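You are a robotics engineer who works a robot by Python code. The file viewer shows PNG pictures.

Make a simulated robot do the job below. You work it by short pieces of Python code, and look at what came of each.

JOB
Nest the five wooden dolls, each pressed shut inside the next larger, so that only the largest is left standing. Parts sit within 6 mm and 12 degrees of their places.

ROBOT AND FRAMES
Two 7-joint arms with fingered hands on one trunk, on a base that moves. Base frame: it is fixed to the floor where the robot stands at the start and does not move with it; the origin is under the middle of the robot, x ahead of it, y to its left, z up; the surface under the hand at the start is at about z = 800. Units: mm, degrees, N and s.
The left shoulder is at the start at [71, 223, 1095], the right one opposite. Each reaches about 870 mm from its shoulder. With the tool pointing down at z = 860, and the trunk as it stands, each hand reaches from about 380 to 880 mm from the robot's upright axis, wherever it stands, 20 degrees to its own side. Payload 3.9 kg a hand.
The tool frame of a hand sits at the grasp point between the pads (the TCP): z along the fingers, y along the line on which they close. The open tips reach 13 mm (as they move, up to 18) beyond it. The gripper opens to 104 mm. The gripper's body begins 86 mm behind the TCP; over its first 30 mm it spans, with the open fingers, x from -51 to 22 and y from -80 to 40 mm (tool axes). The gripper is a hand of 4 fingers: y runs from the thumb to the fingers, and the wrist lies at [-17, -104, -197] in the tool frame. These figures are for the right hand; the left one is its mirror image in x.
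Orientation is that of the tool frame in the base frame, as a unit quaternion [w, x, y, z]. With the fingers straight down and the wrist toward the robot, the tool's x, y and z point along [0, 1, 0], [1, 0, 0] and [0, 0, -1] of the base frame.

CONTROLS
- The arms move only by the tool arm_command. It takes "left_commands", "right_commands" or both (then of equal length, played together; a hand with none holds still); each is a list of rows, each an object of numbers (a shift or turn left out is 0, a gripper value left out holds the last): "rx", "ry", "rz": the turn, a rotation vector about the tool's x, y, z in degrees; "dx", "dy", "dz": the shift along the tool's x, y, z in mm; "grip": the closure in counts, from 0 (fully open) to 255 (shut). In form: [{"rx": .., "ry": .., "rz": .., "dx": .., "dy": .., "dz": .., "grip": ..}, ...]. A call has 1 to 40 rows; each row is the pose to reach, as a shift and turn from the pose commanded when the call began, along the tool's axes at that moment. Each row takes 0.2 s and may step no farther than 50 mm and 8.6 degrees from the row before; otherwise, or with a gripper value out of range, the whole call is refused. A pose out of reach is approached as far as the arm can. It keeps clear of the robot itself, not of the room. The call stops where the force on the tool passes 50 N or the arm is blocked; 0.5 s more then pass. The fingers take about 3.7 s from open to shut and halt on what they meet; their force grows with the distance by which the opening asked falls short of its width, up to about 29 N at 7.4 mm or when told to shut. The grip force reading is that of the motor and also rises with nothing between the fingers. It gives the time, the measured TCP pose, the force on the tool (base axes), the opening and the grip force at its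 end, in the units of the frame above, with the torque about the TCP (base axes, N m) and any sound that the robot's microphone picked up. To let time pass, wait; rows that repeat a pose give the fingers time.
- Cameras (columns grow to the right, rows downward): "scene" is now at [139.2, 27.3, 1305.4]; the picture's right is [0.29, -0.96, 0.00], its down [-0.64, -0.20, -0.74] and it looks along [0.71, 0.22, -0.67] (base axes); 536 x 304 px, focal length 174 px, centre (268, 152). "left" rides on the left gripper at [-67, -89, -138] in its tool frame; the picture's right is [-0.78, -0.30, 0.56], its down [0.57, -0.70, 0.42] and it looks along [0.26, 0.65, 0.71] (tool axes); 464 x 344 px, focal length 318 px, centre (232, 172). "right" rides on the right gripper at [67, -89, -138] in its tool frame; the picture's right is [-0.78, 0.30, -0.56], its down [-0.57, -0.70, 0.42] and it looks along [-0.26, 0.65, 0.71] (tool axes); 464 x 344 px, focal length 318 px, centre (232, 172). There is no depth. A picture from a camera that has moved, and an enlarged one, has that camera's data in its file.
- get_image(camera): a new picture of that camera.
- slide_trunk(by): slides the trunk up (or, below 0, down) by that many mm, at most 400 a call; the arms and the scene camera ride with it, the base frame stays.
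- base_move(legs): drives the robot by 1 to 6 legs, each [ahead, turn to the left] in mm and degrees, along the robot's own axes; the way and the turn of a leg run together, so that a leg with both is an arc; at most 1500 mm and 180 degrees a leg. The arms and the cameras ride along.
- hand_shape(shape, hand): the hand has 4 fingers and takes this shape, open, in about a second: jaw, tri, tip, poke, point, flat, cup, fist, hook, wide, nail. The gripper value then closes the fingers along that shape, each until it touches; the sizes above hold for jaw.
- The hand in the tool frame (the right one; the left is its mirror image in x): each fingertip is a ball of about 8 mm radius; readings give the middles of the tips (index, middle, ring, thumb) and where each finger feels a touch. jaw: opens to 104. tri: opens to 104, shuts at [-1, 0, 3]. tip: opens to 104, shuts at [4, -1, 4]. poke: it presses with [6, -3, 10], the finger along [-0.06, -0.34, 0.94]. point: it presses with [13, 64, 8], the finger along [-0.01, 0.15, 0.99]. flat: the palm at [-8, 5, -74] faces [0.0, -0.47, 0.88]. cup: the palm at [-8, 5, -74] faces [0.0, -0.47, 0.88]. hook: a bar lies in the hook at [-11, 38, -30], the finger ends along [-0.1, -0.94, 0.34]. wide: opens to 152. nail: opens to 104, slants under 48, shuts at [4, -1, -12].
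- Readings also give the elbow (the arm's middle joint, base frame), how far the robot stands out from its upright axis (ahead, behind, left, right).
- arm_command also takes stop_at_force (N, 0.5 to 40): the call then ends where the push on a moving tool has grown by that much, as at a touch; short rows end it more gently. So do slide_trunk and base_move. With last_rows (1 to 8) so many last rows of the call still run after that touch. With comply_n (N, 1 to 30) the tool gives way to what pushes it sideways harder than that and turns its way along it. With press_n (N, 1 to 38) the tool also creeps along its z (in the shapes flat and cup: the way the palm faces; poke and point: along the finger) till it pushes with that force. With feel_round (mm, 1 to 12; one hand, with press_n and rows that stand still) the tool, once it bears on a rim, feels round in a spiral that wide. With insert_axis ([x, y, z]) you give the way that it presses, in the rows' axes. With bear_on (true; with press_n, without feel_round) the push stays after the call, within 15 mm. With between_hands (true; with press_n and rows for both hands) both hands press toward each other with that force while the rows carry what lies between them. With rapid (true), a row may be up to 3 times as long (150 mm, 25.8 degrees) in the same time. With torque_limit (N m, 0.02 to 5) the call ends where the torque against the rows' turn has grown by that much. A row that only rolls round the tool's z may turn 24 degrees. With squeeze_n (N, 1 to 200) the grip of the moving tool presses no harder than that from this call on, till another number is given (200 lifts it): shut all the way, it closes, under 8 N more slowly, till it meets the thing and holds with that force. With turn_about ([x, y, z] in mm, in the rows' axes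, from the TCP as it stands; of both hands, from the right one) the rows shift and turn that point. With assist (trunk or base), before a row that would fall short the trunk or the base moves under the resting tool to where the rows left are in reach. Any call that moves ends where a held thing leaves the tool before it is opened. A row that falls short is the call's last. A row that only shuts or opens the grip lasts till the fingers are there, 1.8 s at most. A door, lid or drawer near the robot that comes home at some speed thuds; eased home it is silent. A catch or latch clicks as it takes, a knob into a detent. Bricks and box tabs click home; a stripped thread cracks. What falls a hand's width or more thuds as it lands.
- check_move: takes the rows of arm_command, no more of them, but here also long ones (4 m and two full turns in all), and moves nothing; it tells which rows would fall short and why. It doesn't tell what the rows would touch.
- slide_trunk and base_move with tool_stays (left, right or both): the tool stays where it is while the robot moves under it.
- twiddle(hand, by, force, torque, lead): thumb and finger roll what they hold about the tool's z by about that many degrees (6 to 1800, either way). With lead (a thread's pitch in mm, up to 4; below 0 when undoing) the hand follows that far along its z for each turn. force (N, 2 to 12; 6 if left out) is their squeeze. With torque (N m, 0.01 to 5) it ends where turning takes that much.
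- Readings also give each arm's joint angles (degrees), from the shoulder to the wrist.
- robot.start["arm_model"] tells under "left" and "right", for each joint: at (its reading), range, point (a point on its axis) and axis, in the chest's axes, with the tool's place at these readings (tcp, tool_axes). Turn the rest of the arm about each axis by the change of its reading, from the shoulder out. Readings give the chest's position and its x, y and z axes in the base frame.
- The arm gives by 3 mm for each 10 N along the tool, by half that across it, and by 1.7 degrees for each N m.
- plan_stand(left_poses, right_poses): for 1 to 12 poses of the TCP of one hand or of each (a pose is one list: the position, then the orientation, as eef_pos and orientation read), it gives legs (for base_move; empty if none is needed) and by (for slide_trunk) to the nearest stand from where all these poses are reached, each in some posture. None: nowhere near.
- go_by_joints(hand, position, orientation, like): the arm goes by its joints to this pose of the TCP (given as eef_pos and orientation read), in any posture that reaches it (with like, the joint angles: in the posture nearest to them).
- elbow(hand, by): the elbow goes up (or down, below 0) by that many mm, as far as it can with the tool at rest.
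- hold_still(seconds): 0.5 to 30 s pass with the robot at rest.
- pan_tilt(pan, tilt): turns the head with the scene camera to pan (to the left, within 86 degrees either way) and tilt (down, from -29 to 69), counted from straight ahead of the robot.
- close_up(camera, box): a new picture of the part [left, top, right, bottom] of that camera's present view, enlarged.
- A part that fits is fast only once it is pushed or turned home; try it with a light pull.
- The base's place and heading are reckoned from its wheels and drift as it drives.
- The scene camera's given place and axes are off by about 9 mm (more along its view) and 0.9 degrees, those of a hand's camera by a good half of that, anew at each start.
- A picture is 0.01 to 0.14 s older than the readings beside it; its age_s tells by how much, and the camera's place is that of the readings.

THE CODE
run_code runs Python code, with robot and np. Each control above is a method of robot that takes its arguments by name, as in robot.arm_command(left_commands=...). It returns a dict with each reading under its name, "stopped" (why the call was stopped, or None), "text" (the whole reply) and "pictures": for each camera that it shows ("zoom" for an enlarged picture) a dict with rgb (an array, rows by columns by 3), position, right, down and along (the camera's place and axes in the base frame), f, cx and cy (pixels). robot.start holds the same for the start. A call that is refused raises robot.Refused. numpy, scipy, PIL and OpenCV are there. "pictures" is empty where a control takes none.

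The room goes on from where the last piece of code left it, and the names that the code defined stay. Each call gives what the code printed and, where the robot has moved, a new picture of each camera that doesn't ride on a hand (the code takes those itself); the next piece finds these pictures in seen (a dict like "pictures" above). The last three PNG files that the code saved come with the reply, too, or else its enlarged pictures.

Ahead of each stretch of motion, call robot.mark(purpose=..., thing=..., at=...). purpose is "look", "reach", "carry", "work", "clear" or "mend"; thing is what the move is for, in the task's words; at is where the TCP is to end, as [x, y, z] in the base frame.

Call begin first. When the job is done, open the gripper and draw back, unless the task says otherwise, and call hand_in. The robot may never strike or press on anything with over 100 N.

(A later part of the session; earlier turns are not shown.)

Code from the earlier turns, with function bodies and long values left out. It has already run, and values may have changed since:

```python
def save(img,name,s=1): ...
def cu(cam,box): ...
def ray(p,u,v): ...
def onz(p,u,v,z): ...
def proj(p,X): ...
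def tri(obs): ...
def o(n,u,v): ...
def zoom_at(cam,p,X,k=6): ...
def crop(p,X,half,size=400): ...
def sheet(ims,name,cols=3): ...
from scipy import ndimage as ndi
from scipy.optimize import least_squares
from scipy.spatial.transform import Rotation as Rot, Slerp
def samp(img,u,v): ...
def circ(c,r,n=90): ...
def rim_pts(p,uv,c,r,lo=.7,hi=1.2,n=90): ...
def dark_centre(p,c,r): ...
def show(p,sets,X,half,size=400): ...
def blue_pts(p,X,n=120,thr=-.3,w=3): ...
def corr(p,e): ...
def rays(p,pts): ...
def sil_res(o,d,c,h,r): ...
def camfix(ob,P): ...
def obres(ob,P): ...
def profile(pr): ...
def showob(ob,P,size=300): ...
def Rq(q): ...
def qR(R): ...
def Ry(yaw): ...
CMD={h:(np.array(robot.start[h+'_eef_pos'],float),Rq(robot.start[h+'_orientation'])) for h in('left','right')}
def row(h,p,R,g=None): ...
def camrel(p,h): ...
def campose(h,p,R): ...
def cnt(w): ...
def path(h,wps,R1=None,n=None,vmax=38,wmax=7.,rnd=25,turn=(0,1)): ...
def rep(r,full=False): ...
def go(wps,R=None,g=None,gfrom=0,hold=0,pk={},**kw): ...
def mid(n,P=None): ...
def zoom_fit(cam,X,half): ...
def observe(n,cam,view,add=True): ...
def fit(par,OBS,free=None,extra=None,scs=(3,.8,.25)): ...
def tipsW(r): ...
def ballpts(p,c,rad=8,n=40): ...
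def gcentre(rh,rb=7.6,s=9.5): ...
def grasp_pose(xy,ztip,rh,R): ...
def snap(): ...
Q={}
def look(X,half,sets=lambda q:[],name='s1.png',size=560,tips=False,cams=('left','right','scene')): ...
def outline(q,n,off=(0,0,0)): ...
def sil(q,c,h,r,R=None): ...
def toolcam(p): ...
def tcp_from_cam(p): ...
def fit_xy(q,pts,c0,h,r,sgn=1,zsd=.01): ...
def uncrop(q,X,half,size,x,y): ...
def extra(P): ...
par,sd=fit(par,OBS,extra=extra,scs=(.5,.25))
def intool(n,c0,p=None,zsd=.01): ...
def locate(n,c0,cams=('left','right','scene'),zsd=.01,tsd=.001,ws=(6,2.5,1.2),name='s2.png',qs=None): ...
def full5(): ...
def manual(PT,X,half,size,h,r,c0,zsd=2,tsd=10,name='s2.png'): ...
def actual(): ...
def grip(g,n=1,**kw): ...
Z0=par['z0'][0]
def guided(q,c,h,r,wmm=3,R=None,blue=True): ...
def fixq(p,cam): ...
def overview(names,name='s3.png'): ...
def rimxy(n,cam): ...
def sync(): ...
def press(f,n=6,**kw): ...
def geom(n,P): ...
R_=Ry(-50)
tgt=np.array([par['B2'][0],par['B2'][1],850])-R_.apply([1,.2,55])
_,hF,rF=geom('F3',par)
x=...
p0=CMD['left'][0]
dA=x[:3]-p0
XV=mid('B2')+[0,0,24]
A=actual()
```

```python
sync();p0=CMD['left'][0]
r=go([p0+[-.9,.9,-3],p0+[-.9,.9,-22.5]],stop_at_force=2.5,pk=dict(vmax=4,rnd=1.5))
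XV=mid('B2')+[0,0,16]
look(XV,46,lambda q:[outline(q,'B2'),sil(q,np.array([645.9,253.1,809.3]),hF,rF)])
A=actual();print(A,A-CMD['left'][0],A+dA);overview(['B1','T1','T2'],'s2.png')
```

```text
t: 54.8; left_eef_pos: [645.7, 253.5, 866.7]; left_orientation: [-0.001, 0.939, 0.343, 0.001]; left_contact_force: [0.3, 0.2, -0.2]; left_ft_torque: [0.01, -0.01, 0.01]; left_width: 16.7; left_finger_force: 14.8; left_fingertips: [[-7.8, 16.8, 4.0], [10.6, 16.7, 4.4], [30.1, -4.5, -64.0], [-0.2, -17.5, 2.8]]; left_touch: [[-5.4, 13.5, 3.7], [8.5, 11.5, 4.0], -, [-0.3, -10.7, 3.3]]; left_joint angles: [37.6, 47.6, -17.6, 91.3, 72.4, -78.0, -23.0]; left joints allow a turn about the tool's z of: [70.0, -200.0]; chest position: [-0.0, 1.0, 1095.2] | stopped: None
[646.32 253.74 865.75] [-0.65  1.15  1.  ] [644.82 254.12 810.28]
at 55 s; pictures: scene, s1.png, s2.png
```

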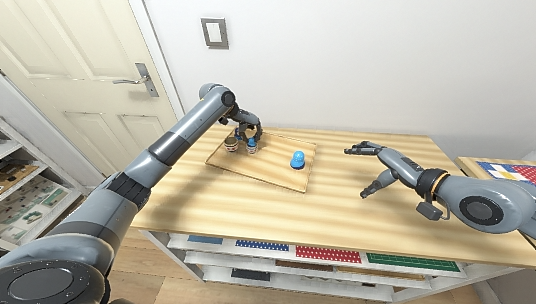

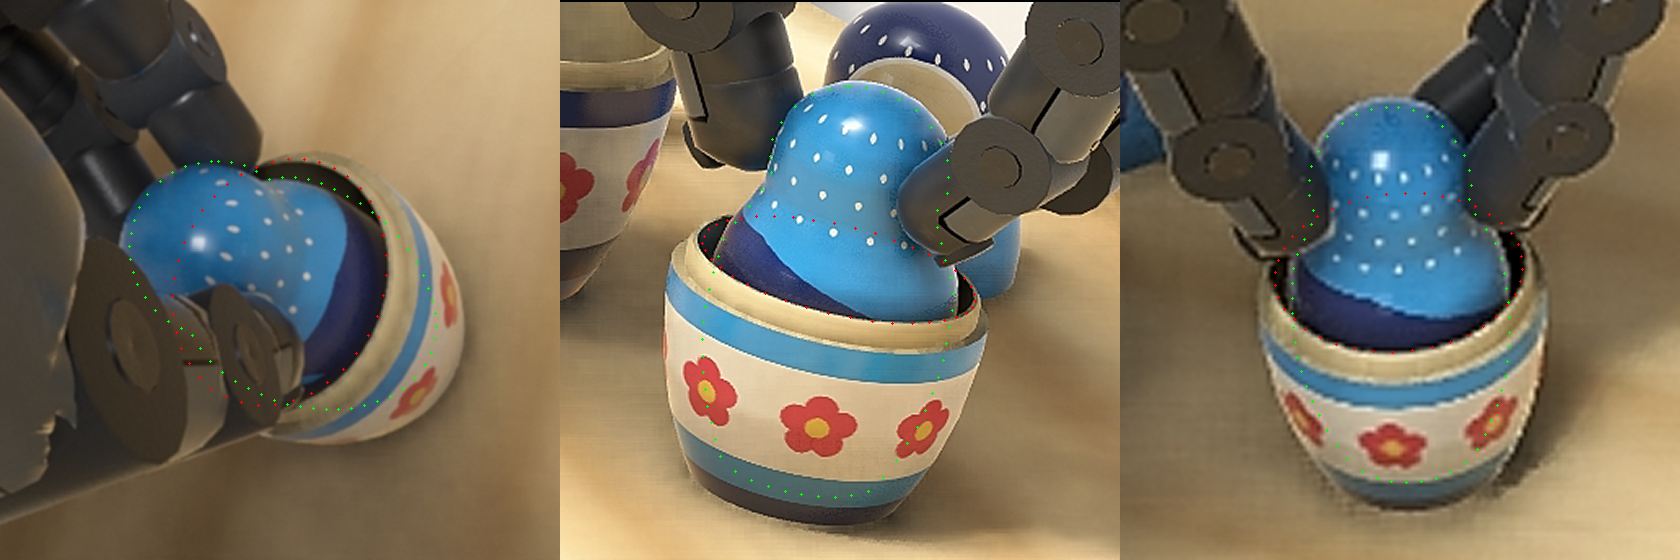

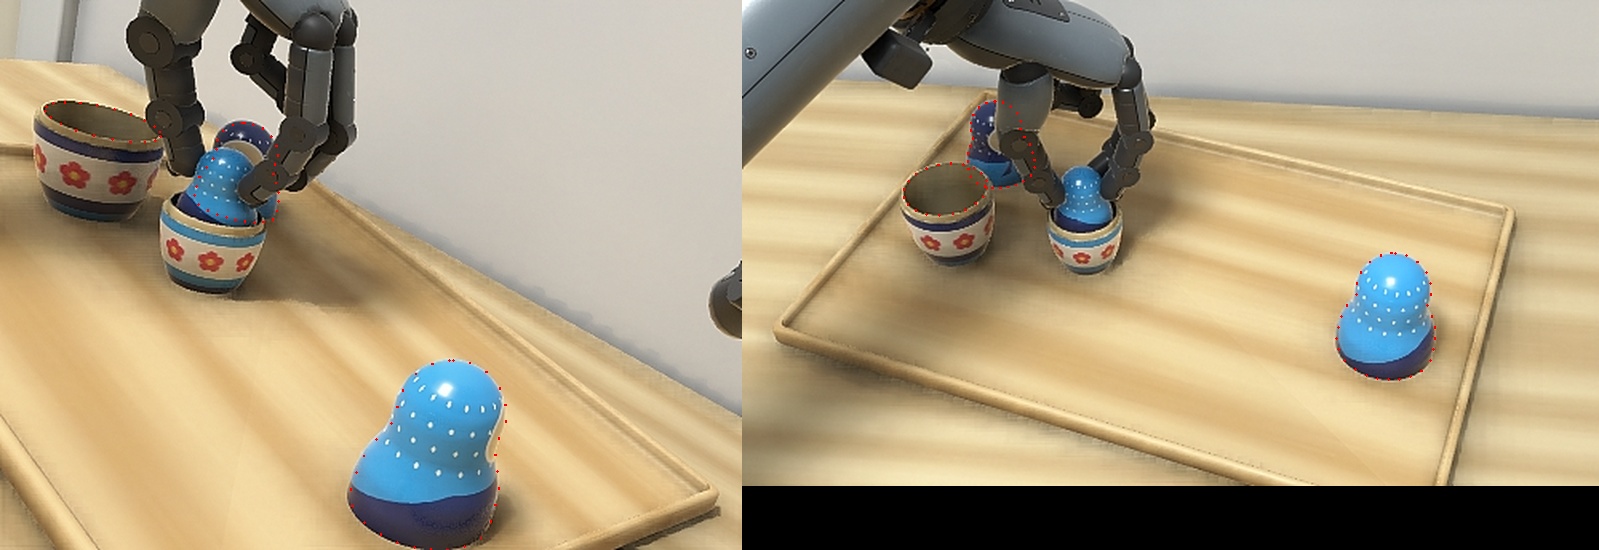

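```python
sync()
robot.mark(purpose='clear',thing='middle doll',at=(CMD['left'][0]+[0,0,30]).tolist())
r=grip(cnt(33))
look(XV,46,lambda q:[outline(q,'B2'),sil(q,np.array([645.9,253.1,809.3]),hF,rF)],name='s3.png')
R_=Ry(-50);G=grasp_pose(par['T2'],Z0+33,17.2,R_)+[0,0,.6];print(G)
robot.mark(purpose='reach',thing='top of the second largest doll',at=G.tolist())
p0=CMD['left'][0]
r=go([[p0[0],p0[1],906],[G[0],G[1],906],G+[0,0,16]],R_,g=cnt(48),gfrom=1,pk=dict(vmax=28,rnd=18))
XV=mid('T2')+[0,0,10]
look(XV,50,lambda q:[outline(q,'T2')],tips=True)
A=actual();print(A,A-CMD['left'][0]);o_=intool('T2',[1,1,A[2]-Z0]);print(o_[:3]);overview(['B1','B2','T1','T2'],'s2.png')
```

```text
t: 56.2; left_eef_pos: [645.7, 253.4, 867.1]; left_orientation: [-0.001, 0.939, 0.343, 0.001]; left_contact_force: [0.0, -0.6, 0.3]; left_mean force: [0.04, -0.03, -0.18]; left_ft_torque: [0.0, 0.0, 0.02]; left_width: 31.5; left_finger_force: 0.0; left_fingertips: [[-8.5, 23.7, 4.0], [10.6, 24.7, 4.0], [29.3, -7.0, -55.1], [0.3, -25.1, 3.3]]; left_joint angles: [37.7, 47.7, -17.6, 91.3, 72.4, -78.0, -23.0]; left joints allow a turn about the tool's z of: [70.0, -200.0]; chest position: [-0.0, 1.0, 1095.2] | stopped: None
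[718.03 345.12 841.86]
t: 58.7; left_eef_pos: [718.7, 343.5, 859.5]; left_orientation: [-0.001, 0.939, 0.343, 0.001]; left_contact_force: [0.2, 0.9, 0.3]; left_ft_torque: [0.02, 0.01, -0.03]; left_width: 46.1; left_finger_force: 0.0; left_fingertips: [[-10.2, 31.4, 4.3], [10.7, 32.3, 3.8], [29.3, -7.0, -55.1], [0.1, -31.9, 2.6]]; left_joint angles: [55.3, 43.6, -19.2, 53.1, 76.2, -78.5, -46.7]; left joints allow a turn about the tool's z of: [10.0, -150.0]; chest position: [-0.1, 1.1, 1095.2] | stopped: None
[718.27 343.99 858.35] [ 0.24 -1.13  0.49]
(array([-0.87, -1.01, 53.09]), 0.13, 91)
at 59 s; pictures: scene, s3.png, s1.png, s2.png
```

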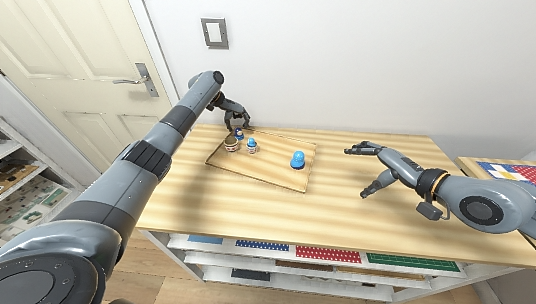

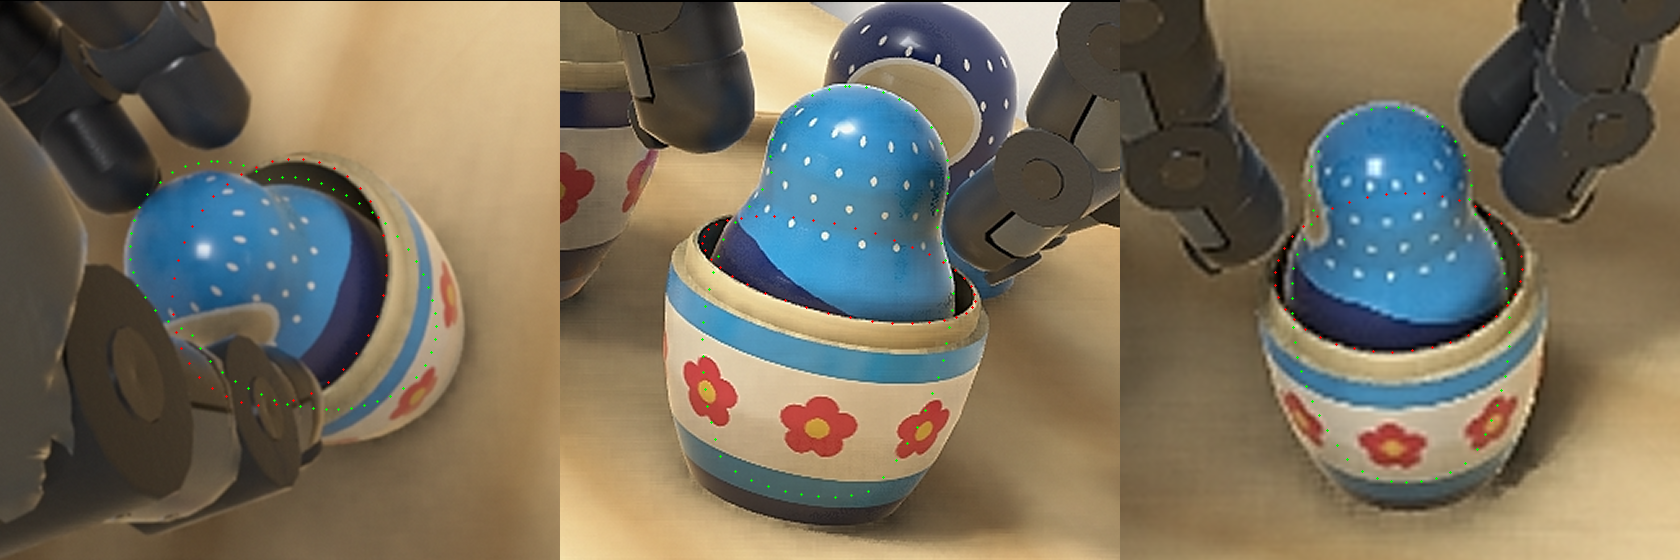

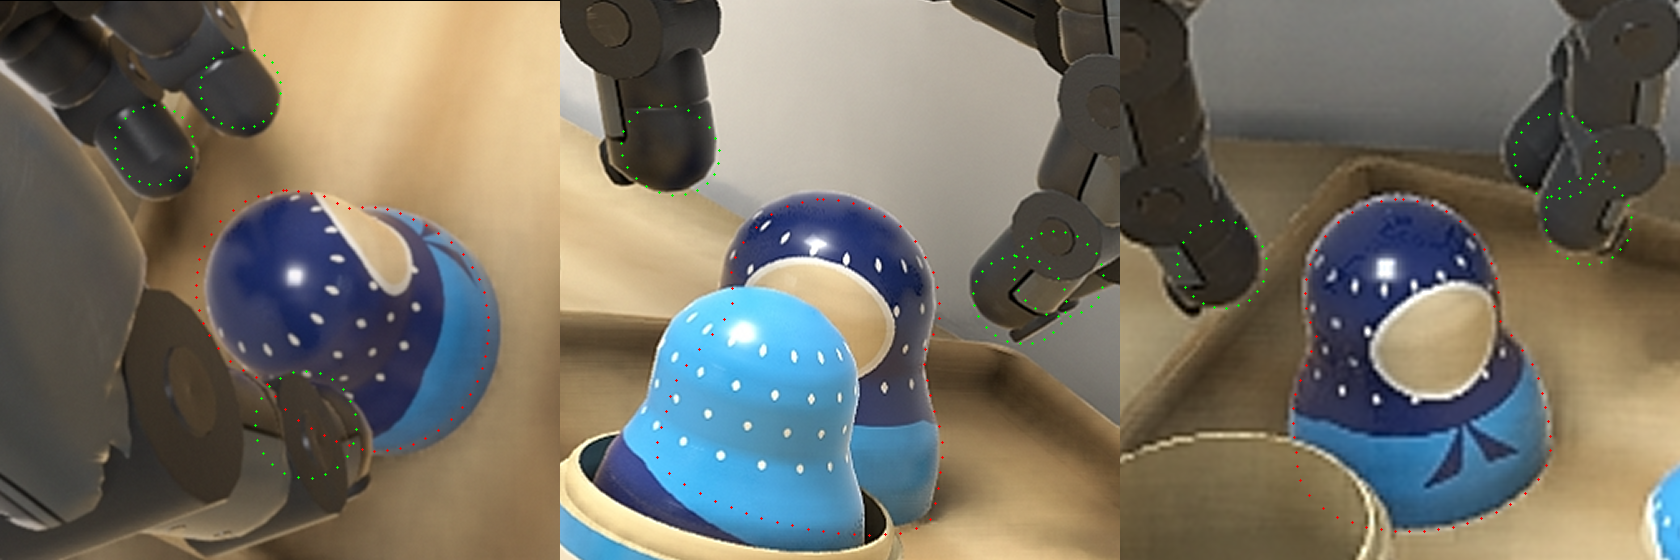

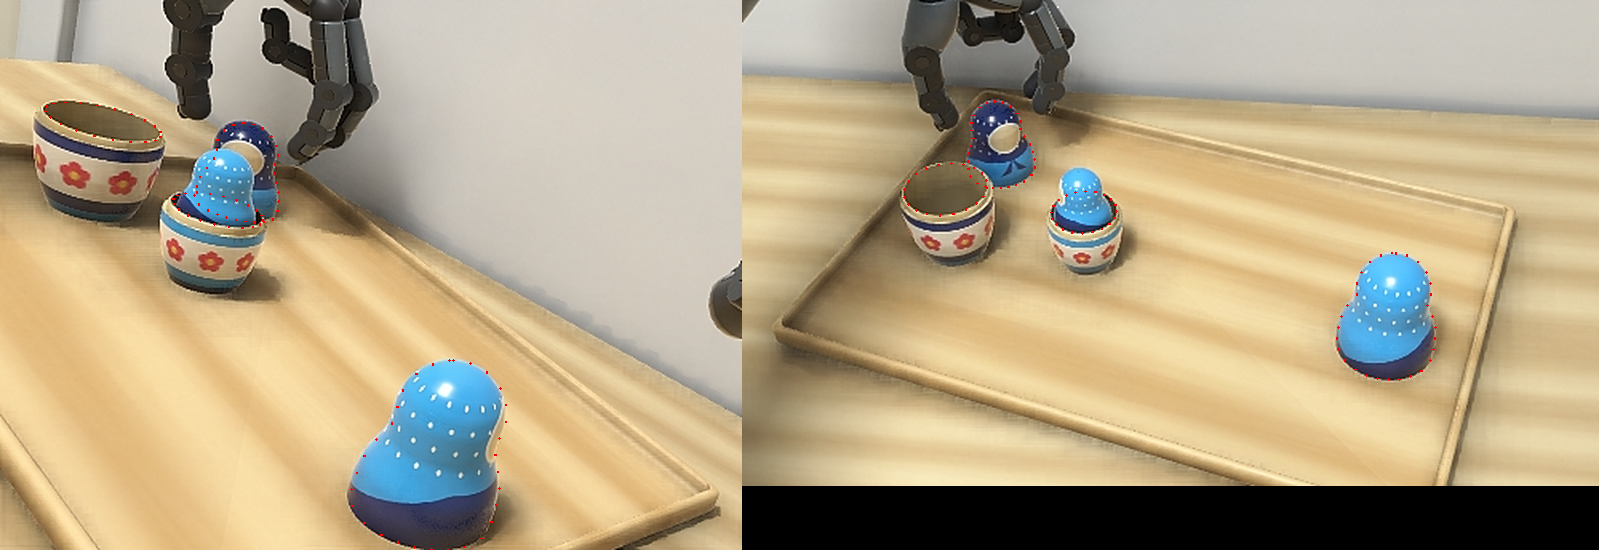

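```python
sync()
r=go([CMD['left'][0]+R_.apply([-.4,-.4,17])],g=cnt(40),pk=dict(vmax=7))
r=grip(255,2,squeeze_n=10)
look(XV,50,lambda q:[outline(q,'T2')],tips=True)
A=actual();print(A,A-CMD['left'][0]);x=locate('T2',geom('T2',par)[0],cams=('left','scene'),zsd=.5,tsd=5,ws=(3,1.5,1))
```

```text
t: 60.0; left_eef_pos: [719.0, 345.6, 841.4]; left_orientation: [-0.001, 0.939, 0.343, 0.001]; left_contact_force: [0.6, 0.2, -0.1]; left_ft_torque: [0.01, 0.02, 0.03]; left_width: 39.7; left_finger_force: 0.1; left_fingertips: [[-9.2, 27.9, 3.8], [11.0, 27.0, 4.0], [30.2, -7.4, -53.8], [-0.4, -29.2, 2.9]]; left_joint angles: [54.1, 43.0, -19.2, 52.7, 76.0, -77.2, -47.7]; left joints allow a turn about the tool's z of: [10.0, -150.0]; chest position: [-0.1, 1.1, 1095.2] | stopped: None
t: 61.7; left_eef_pos: [719.1, 345.5, 841.0]; left_orientation: [-0.001, 0.939, 0.343, 0.001]; left_contact_force: [0.4, -0.9, -0.3]; left_mean force: [0.07, -0.01, 0.13]; left_ft_torque: [-0.04, 0.0, 0.0]; left_width: 25.3; left_finger_force: 8.2; left_fingertips: [[-8.8, 21.2, 4.4], [10.5, 19.8, 3.9], [29.7, -7.1, -60.3], [0.7, -22.4, 3.4]]; left_touch: [[-4.2, 17.2, 4.9], [9.1, 15.0, 4.1], -, [-0.2, -15.9, 2.6]]; left_joint angles: [54.1, 42.9, -19.3, 52.6, 76.0, -77.2, -47.7]; left joints allow a turn about the tool's z of: [10.0, -150.0]; chest position: [-0.1, 1.0, 1095.2] | stopped: None
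[718.17 344.94 840.85] [ 0.46  0.9  -0.5 ]
T2 base centre [716.79 345.23 805.47] lean x,y [1.88 0.43] {'left': (61, 0.08), 'scene': (51, 0.79)}
at 62 s; pictures: scene, s1.png, s2.png
```

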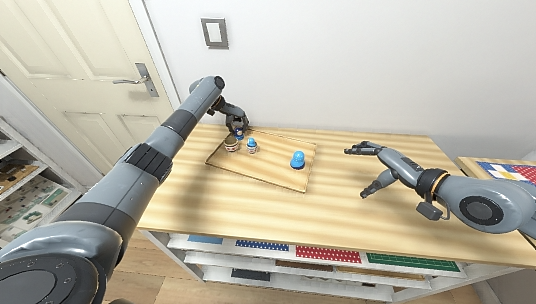

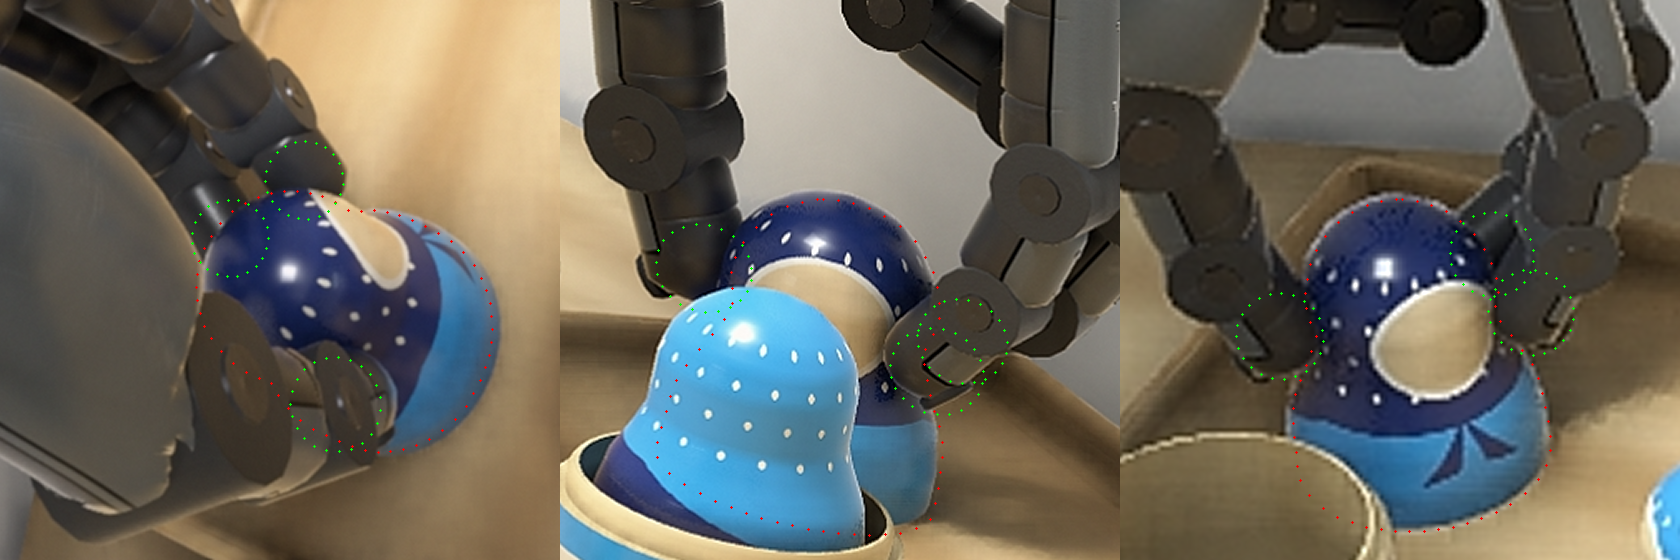

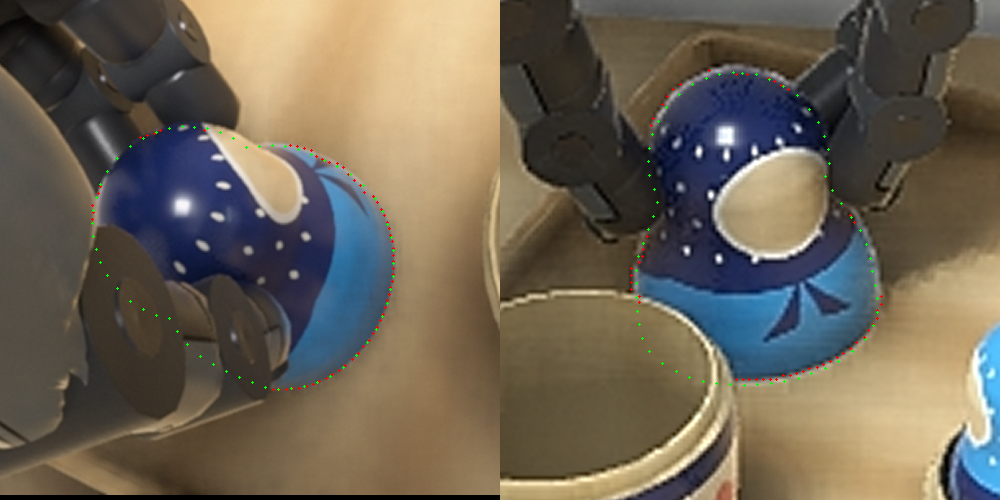

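```python
sync()
tgt=np.array([645.9,253.1,852])-R_.apply([.2,0,35.7])
robot.mark(purpose='carry',thing='top of the second largest doll',at=(tgt-[0,0,10]).tolist())
p0=CMD['left'][0]
r=go([[p0[0],p0[1],929],[tgt[0],tgt[1],929],tgt],R_,squeeze_n=16,pk=dict(vmax=26,rnd=14))
XV=mid('B2')+[0,0,30]
look(XV,54,lambda q:[outline(q,'B2')])
A=actual();print(A,A-CMD['left'][0]);x=locate('T2',[645.9,253.1,A[2]-35.7],zsd=1,tsd=5,ws=(3,1.5,1))
```

```text
t: 64.6; left_eef_pos: [646.5, 249.8, 889.1]; left_orientation: [-0.001, 0.939, 0.343, 0.001]; left_contact_force: [0.3, 0.0, -0.1]; left_ft_torque: [0.0, -0.02, 0.02]; left_width: 23.6; left_finger_force: 16.1; left_fingertips: [[-8.8, 21.2, 4.4], [11.1, 19.0, 4.0], [30.5, -5.2, -64.0], [0.2, -21.0, 3.3]]; left_touch: [[-6.3, 17.2, 4.3], [9.4, 15.0, 3.8], -, [0.4, -16.0, 3.3]]; left_joint angles: [39.6, 48.7, -17.4, 92.0, 73.6, -79.7, -21.3]; left joints allow a turn about the tool's z of: [70.0, -110.0]; chest position: [-0.0, 1.0, 1094.8] | stopped: None
[646.52 249.99 888.85] [ 0.77 -2.98  1.15]
T2 base centre [646.19 251.7  853.66] lean x,y [-0.83 -2.22] {'left': (46, 0.15), 'right': (70, 0.12), 'scene': (64, 0.3)}
at 65 s; pictures: scene, s1.png, s2.png
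```

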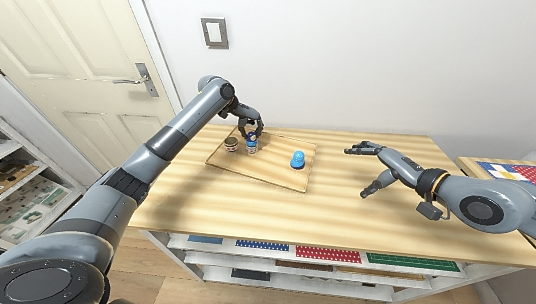

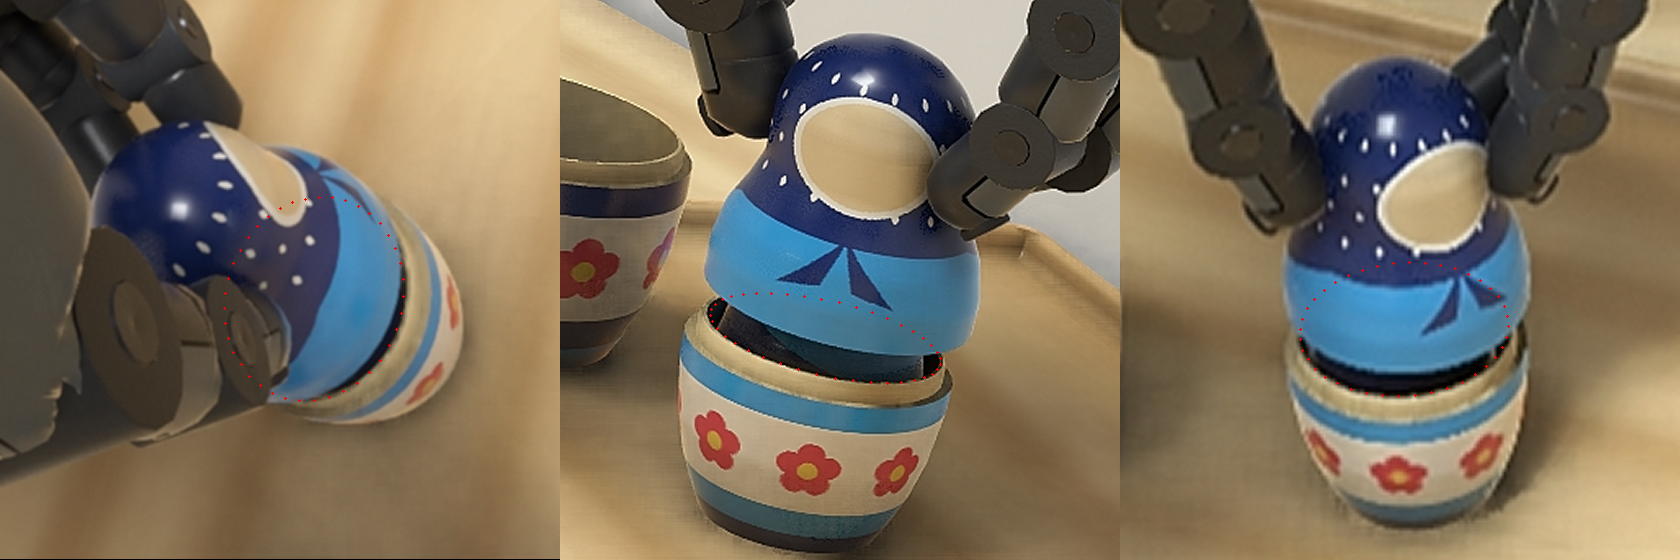

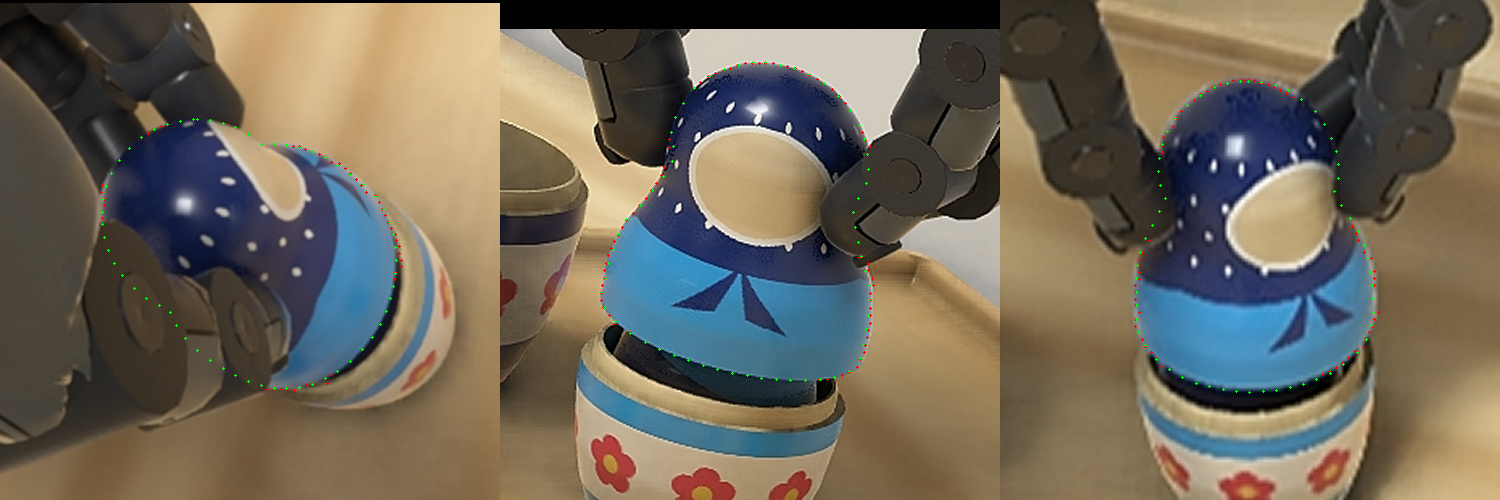

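```python
sync()
r=go([CMD['left'][0]+[0,.6,-7]],pk=dict(vmax=4))
XV=mid('B2')+[0,0,24]
look(XV,50,lambda q:[outline(q,'B2')])
A=actual();print(A,A-CMD['left'][0]);x=locate('T2',[645.9,253.1,A[2]-35.3],zsd=1,tsd=5,ws=(2,1.5,1))
```

```text
t: 65.2; left_eef_pos: [645.6, 252.4, 882.7]; left_orientation: [-0.001, 0.939, 0.343, 0.001]; left_contact_force: [0.8, 0.0, 0.0]; left_ft_torque: [-0.01, -0.01, 0.0]; left_width: 23.6; left_finger_force: 15.2; left_fingertips: [[-8.8, 21.2, 4.4], [11.1, 19.0, 4.0], [30.5, -5.2, -64.0], [0.2, -21.0, 3.3]]; left_touch: [[-6.3, 17.3, 5.6], [8.5, 15.4, 4.0], -, [0.5, -16.1, 2.8]]; left_joint angles: [38.7, 48.7, -17.4, 92.2, 73.4, -79.1, -21.8]; left joints allow a turn about the tool's z of: [80.0, -110.0]; chest position: [-0.0, 1.0, 1094.8] | stopped: None
[645.82 252.54 881.9 ] [-0.7   1.95  0.05]
T2 base centre [646.14 253.76 846.14] lean x,y [-2.21 -1.98] {'left': (58, 0.15), 'right': (85, 0.11), 'scene': (82, 0.36)}
at 65 s; pictures: scene, s1.png, s2.png
```

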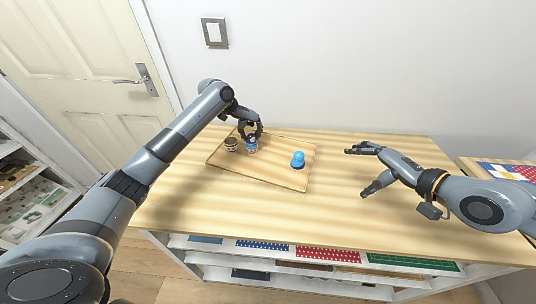

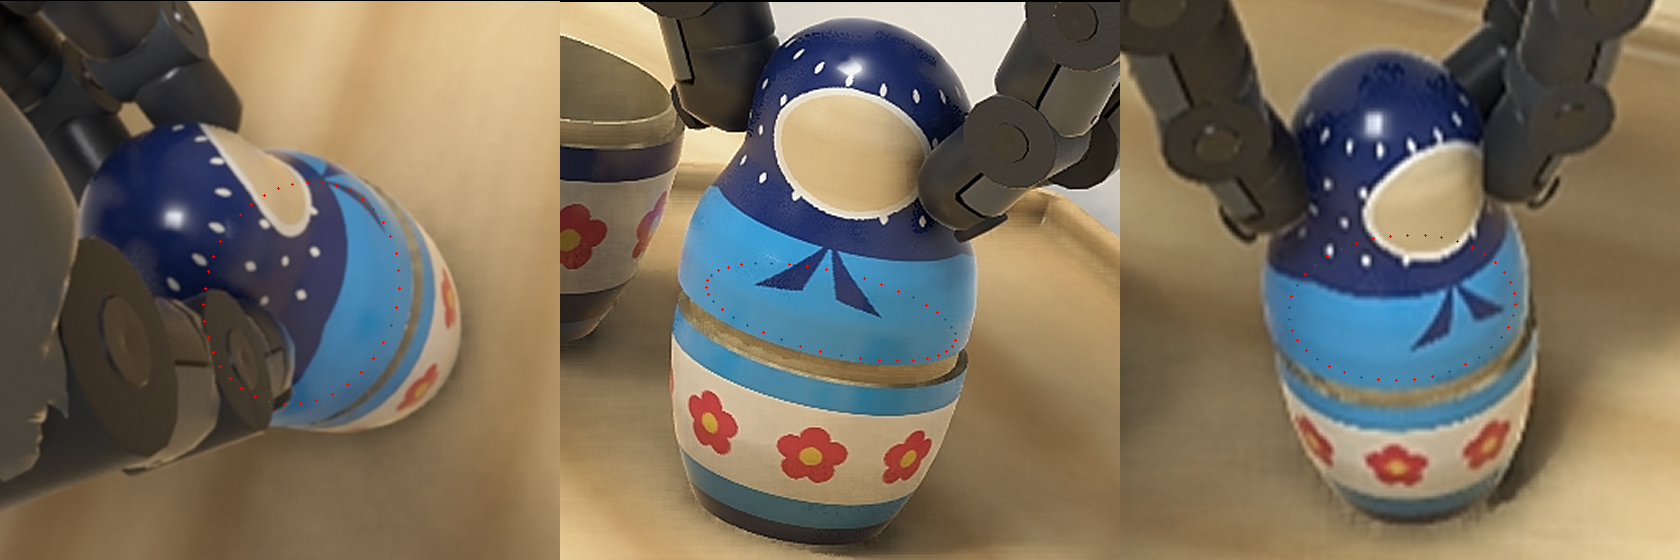

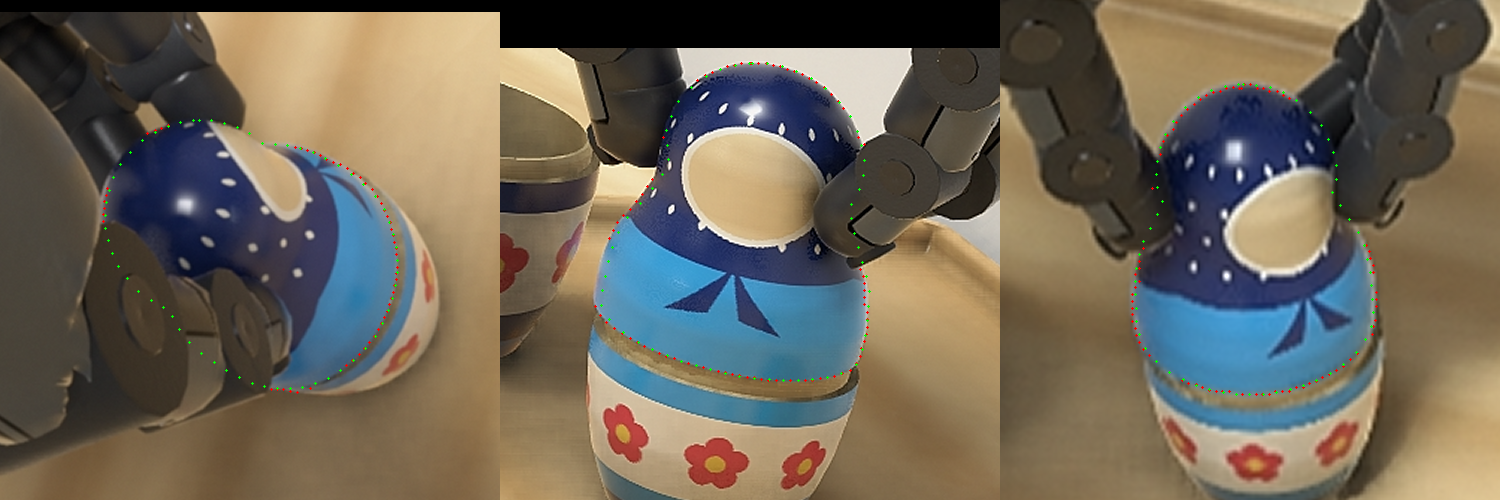

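```python
sync()
robot.mark(purpose='work',thing='second largest doll, pressed shut',at=[646,252.5,875])
r=go([CMD['left'][0]+[.1,-.1,-4.8]],stop_at_force=4,pk=dict(vmax=1.6))
XV=mid('B2')+[0,0,21]
look(XV,50)
A=actual();print(A,A-CMD['left'][0])
```

```text
t: 66.8; left_eef_pos: [645.8, 252.0, 882.2]; left_orientation: [-0.001, 0.939, 0.343, 0.001]; left_contact_force: [-0.6, 0.4, 0.5]; left_ft_torque: [-0.02, 0.02, 0.0]; left_width: 23.5; left_finger_force: 15.5; left_fingertips: [[-8.8, 21.2, 4.4], [11.1, 19.0, 4.0], [30.5, -5.2, -64.0], [0.2, -21.0, 3.3]]; left_touch: [[-6.0, 15.7, 4.9], [8.7, 15.2, 4.3], -, [0.0, -16.2, 2.6]]; left_joint angles: [38.7, 48.6, -17.4, 92.1, 73.4, -79.0, -21.9]; left joints allow a turn about the tool's z of: [80.0, -110.0]; chest position: [-0.2, 0.9, 1094.8]; stopped in row 5 (left hand): the force on the tool changed by as much as was asked; the commanded pose now lies on the row's line, as far along as the tool got | stopped: stopped in row 5 (left hand): the force on the tool changed by as much as was asked; the commanded pose now lies on the row's line, as far along as the tool got
[646.02 252.19 881.4 ] [ 0.22  0.19 -0.8 ]
at 67 s; pictures: scene, s1.png
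```

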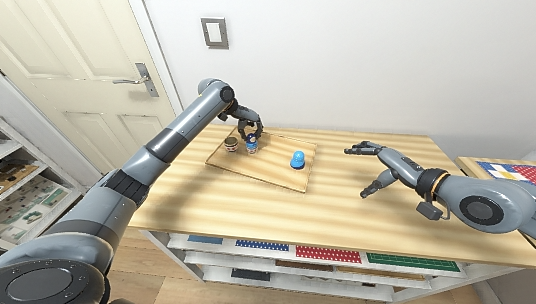

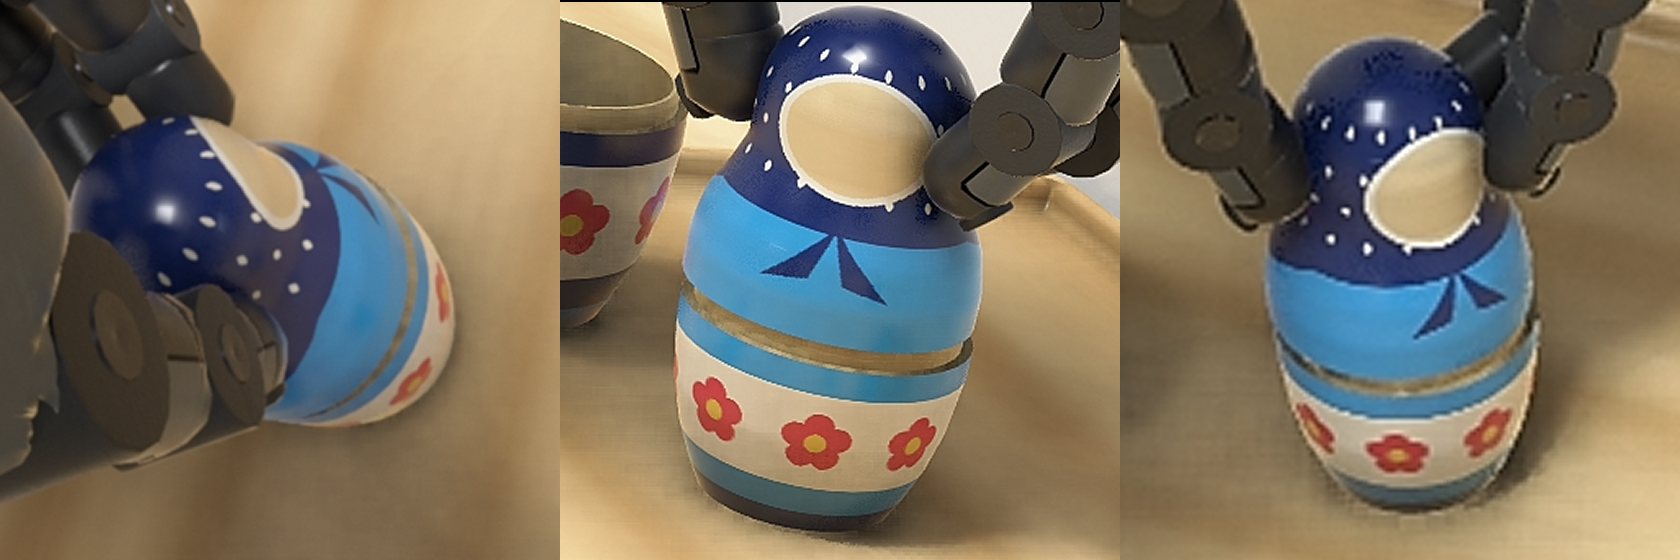

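```python
def arc_pts(q,c,r,w,sign,span=80,n=70):
    im=ndi.gaussian_filter(q['rgb'].astype(float),(.7,.7,0));lr=np.clip(np.log((im[...,2]+5)/(im[...,0]+5)),-.5,.6);H,W=lr.shape
    a0=np.arctan2(q['position'][1]-c[1],q['position'][0]-c[0]);out=[];s=np.linspace(-w,w,101)
    for a in a0+np.radians(np.linspace(-span,span,n)):
        X=c+r*np.array([np.cos(a),np.sin(a),0])+s[:,None]*[0,0,1];uv=proj(q,X)
        if uv.min()<1 or uv[:,0].max()>W-1 or uv[:,1].max()>H-1: continue
        v=samp(lr,uv[:,0],uv[:,1]);g=sign*np.gradient(ndi.gaussian_filter1d(v,2));i=g.argmax()
        if 3<i<97 and v.max()-v.min()>.3: out.append(uv[i])
    return np.array(out).reshape(-1,2)
def seam(c,zb,zt,r,half=None):
    half=half or r*1.25;X=np.array([c[0],c[1],zb+2]);look(X,half);ims=[];PT={}
    for cam in Q:
        q=Q[cam];PT[cam]=(arc_pts(q,np.array([c[0],c[1],zb]),r,2.6,-1),arc_pts(q,np.array([c[0],c[1],zt]),r,2.6,1))
        ims.append(show(q,list(PT[cam]),X,half,600))
    sheet(ims,'s1.png');cams=list(PT)
    def f(x):
        R=[x[5:]/1.5,x[3:5]/4];Ri=Rot.from_rotvec(np.radians([-x[4],x[3],0])).inv()
        for i,cam in enumerate(cams):
            cb=np.array([c[0],c[1],zb])+x[5+3*i:8+3*i];w=.6 if cam=='scene' else .3
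            R.append(sil_res(*rays(Q[cam],PT[cam][0]),cb,np.zeros(1),np.array([r]))/w)
            o_,d=rays(Q[cam],PT[cam][1]);R.append(sil_res(Ri.apply(o_-cb-x[:3]),Ri.apply(d),np.zeros(3),np.zeros(1),np.array([r]))/w)
        return np.concatenate(R)
    s=least_squares(f,np.r_[0,0,zt-zb,np.zeros(11)],loss='cauchy',f_scale=.6);print('offset,gap',s.x[:3],'lean',s.x[3:5],'views',s.x[5:],np.median(np.abs(s.fun)));return s.x
x=seam([645.9,253.1],841,845.3,23.2)
```

```text
offset,gap [-0.2   0.6   3.82] lean [0.35 0.63] views [-1.65 -0.42  4.7  -0.29 -0.63 -0.1   0.02 -0.88 -0.06] 0.1791137473198271
at 67 s; pictures: s1.png
```

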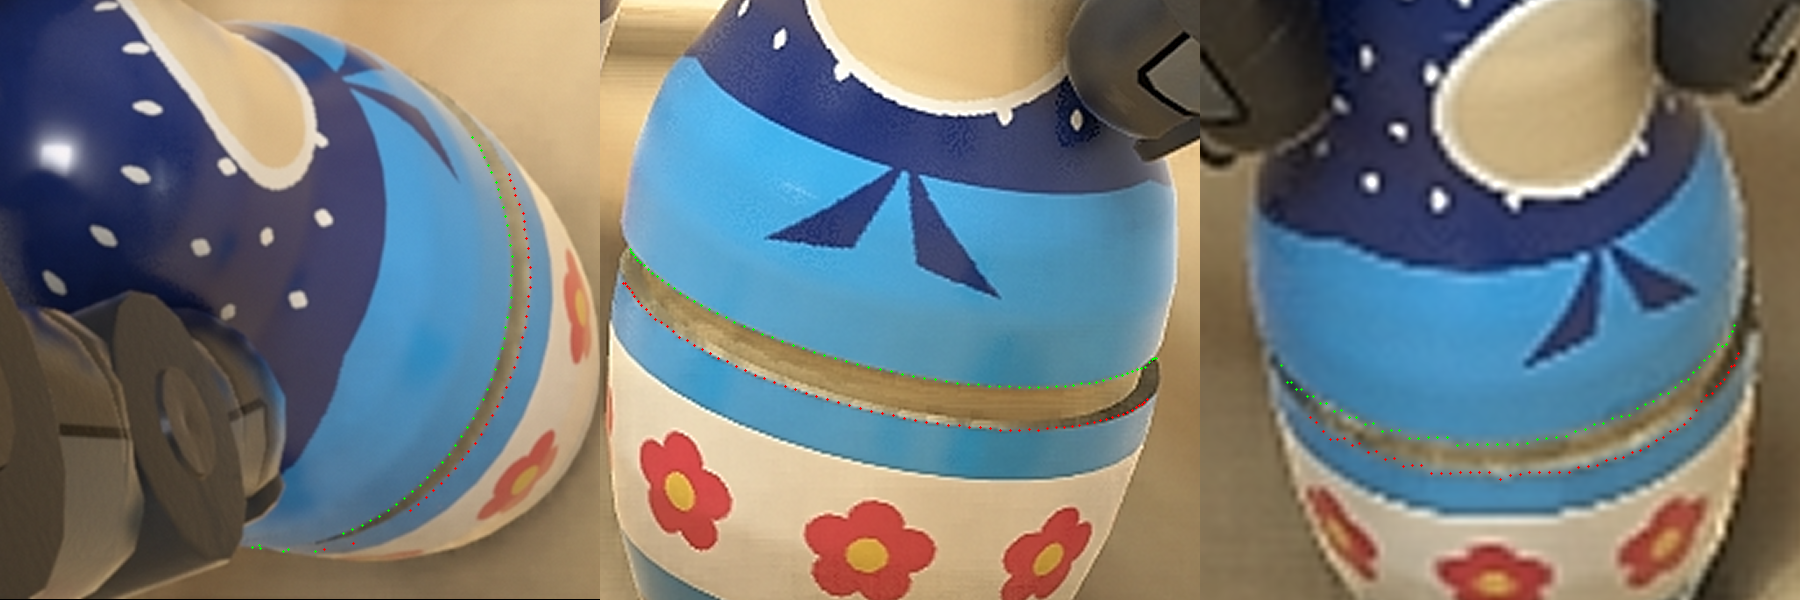

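```python
sync();p0=CMD['left'][0]
rows=[row('left',p0+d,R_) for d in([.15,-.45,0],[.15,-.45,-.3],[.15,-.45,-1.2],[.15,-.45,-2.2],[.15,-.45,-3.2],[.15,-.45,-3.8])]
r=robot.arm_command(left_commands=rows,stop_at_force=5);rep(r)
snap();A=actual();print(A);sync()
x=seam([645.7,252.5],841,max(842,A[2]-36.3),23.2)
```

```text
t: 68.7; left_eef_pos: [645.7, 251.5, 880.7]; left_orientation: [0.001, 0.94, 0.342, 0.002]; left_contact_force: [-0.5, -0.4, 1.6]; left_ft_torque: [0.01, 0.01, 0.0]; left_width: 23.5; left_finger_force: 16.1; left_fingertips: [[-8.8, 21.2, 4.4], [11.1, 19.0, 4.0], [30.5, -5.2, -64.0], [0.2, -21.0, 3.3]]; left_touch: [[-6.2, 16.2, 5.3], [8.2, 14.8, 4.0], -, [0.1, -16.2, 2.7]]; left_joint angles: [38.6, 48.5, -17.4, 92.2, 73.3, -78.7, -21.8]; left joints allow a turn about the tool's z of: [70.0, -110.0]; chest position: [-0.4, 0.9, 1094.8]; stopped in row 6 (left hand): the force on the tool changed by as much as was asked; the commanded pose now lies on the row's line, as far along as the tool got | stopped: stopped in row 6 (left hand): the force on the tool changed by as much as was asked; the commanded pose now lies on the row's line, as far along as the tool got
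[645.52 251.49 879.85]
offset,gap [-0.1   0.47  3.62] lean [0.73 0.75] views [-2.19 -0.72  4.86 -0.02 -0.64 -0.22  0.25 -1.44  0.13] 0.19948059606339197
at 72 s; pictures: scene, s1.png
```

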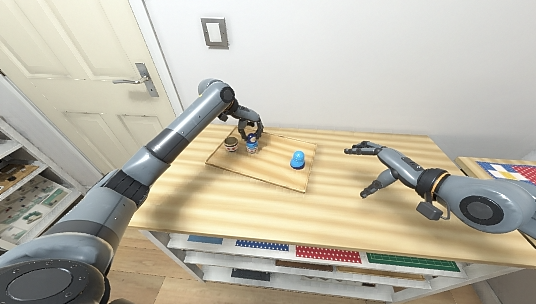

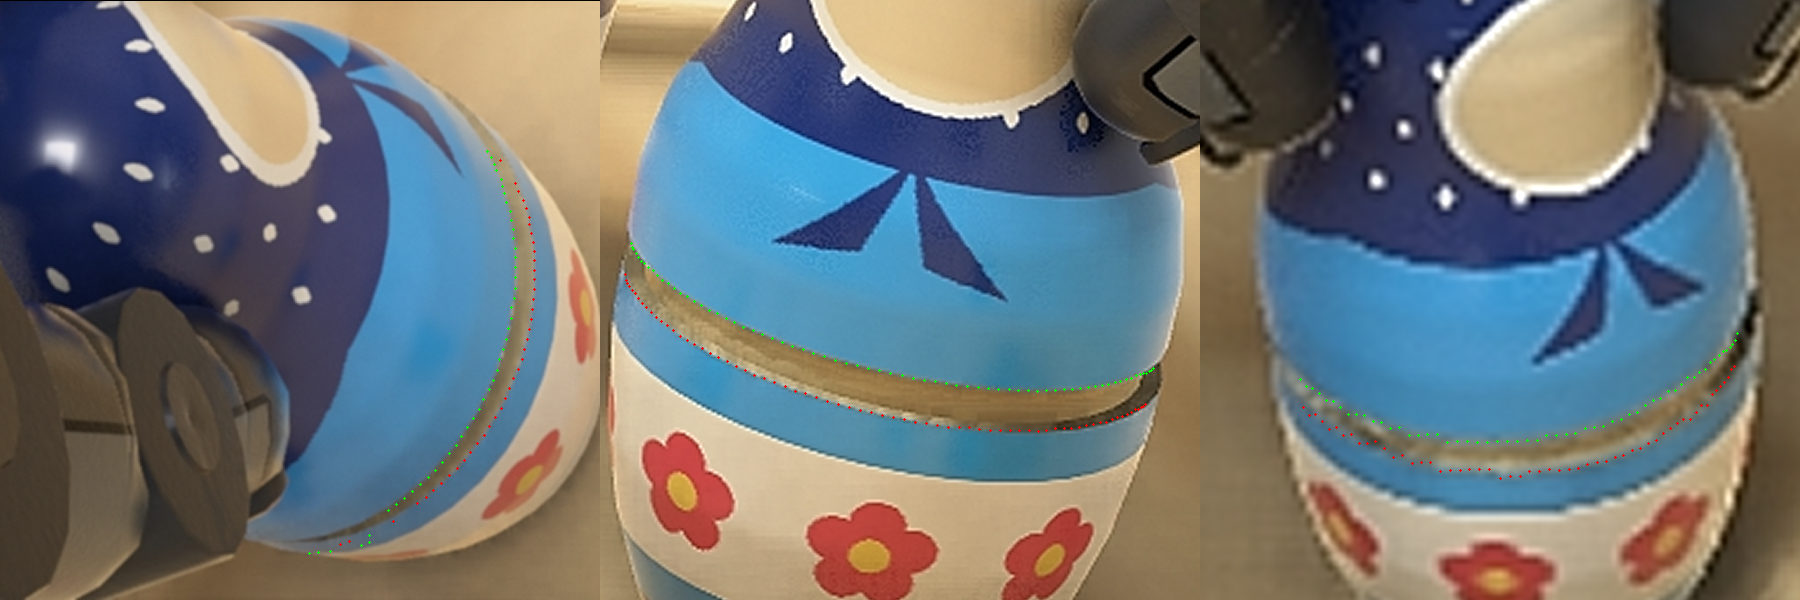

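```python
r=press(16,8)
XV=mid('B2')+[0,0,21]
look(XV,50)
A=actual();print(A,A-CMD['left'][0]);overview(['B1','T1'],'s2.png')
```

```text
t: 74.2; left_eef_pos: [646.4, 249.7, 874.4]; left_orientation: [0.003, 0.939, 0.343, 0.007]; left_contact_force: [0.7, 0.5, 15.0]; left_mean force: [0.04, 0.7, 10.75]; left_ft_torque: [0.02, -0.06, 0.0]; left_width: 25.2; left_finger_force: 16.0; left_fingertips: [[-9.0, 20.3, 3.6], [10.5, 19.0, 3.1], [30.5, -5.2, -64.0], [1.2, -21.9, 3.2]]; left_touch: [[-6.0, 16.1, 4.1], [8.6, 14.8, 5.3], -, [0.2, -15.9, 2.6]]; left_joint angles: [37.8, 48.2, -17.5, 92.2, 72.6, -77.5, -22.4]; left joints allow a turn about the tool's z of: [70.0, -200.0]; chest position: [-2.9, 0.0, 1095.1]; heard: snap | stopped: None
[645.22 250.54 872.95] [-0.3  -0.95  6.05]
at 74 s; pictures: scene, s1.png, s2.png
```

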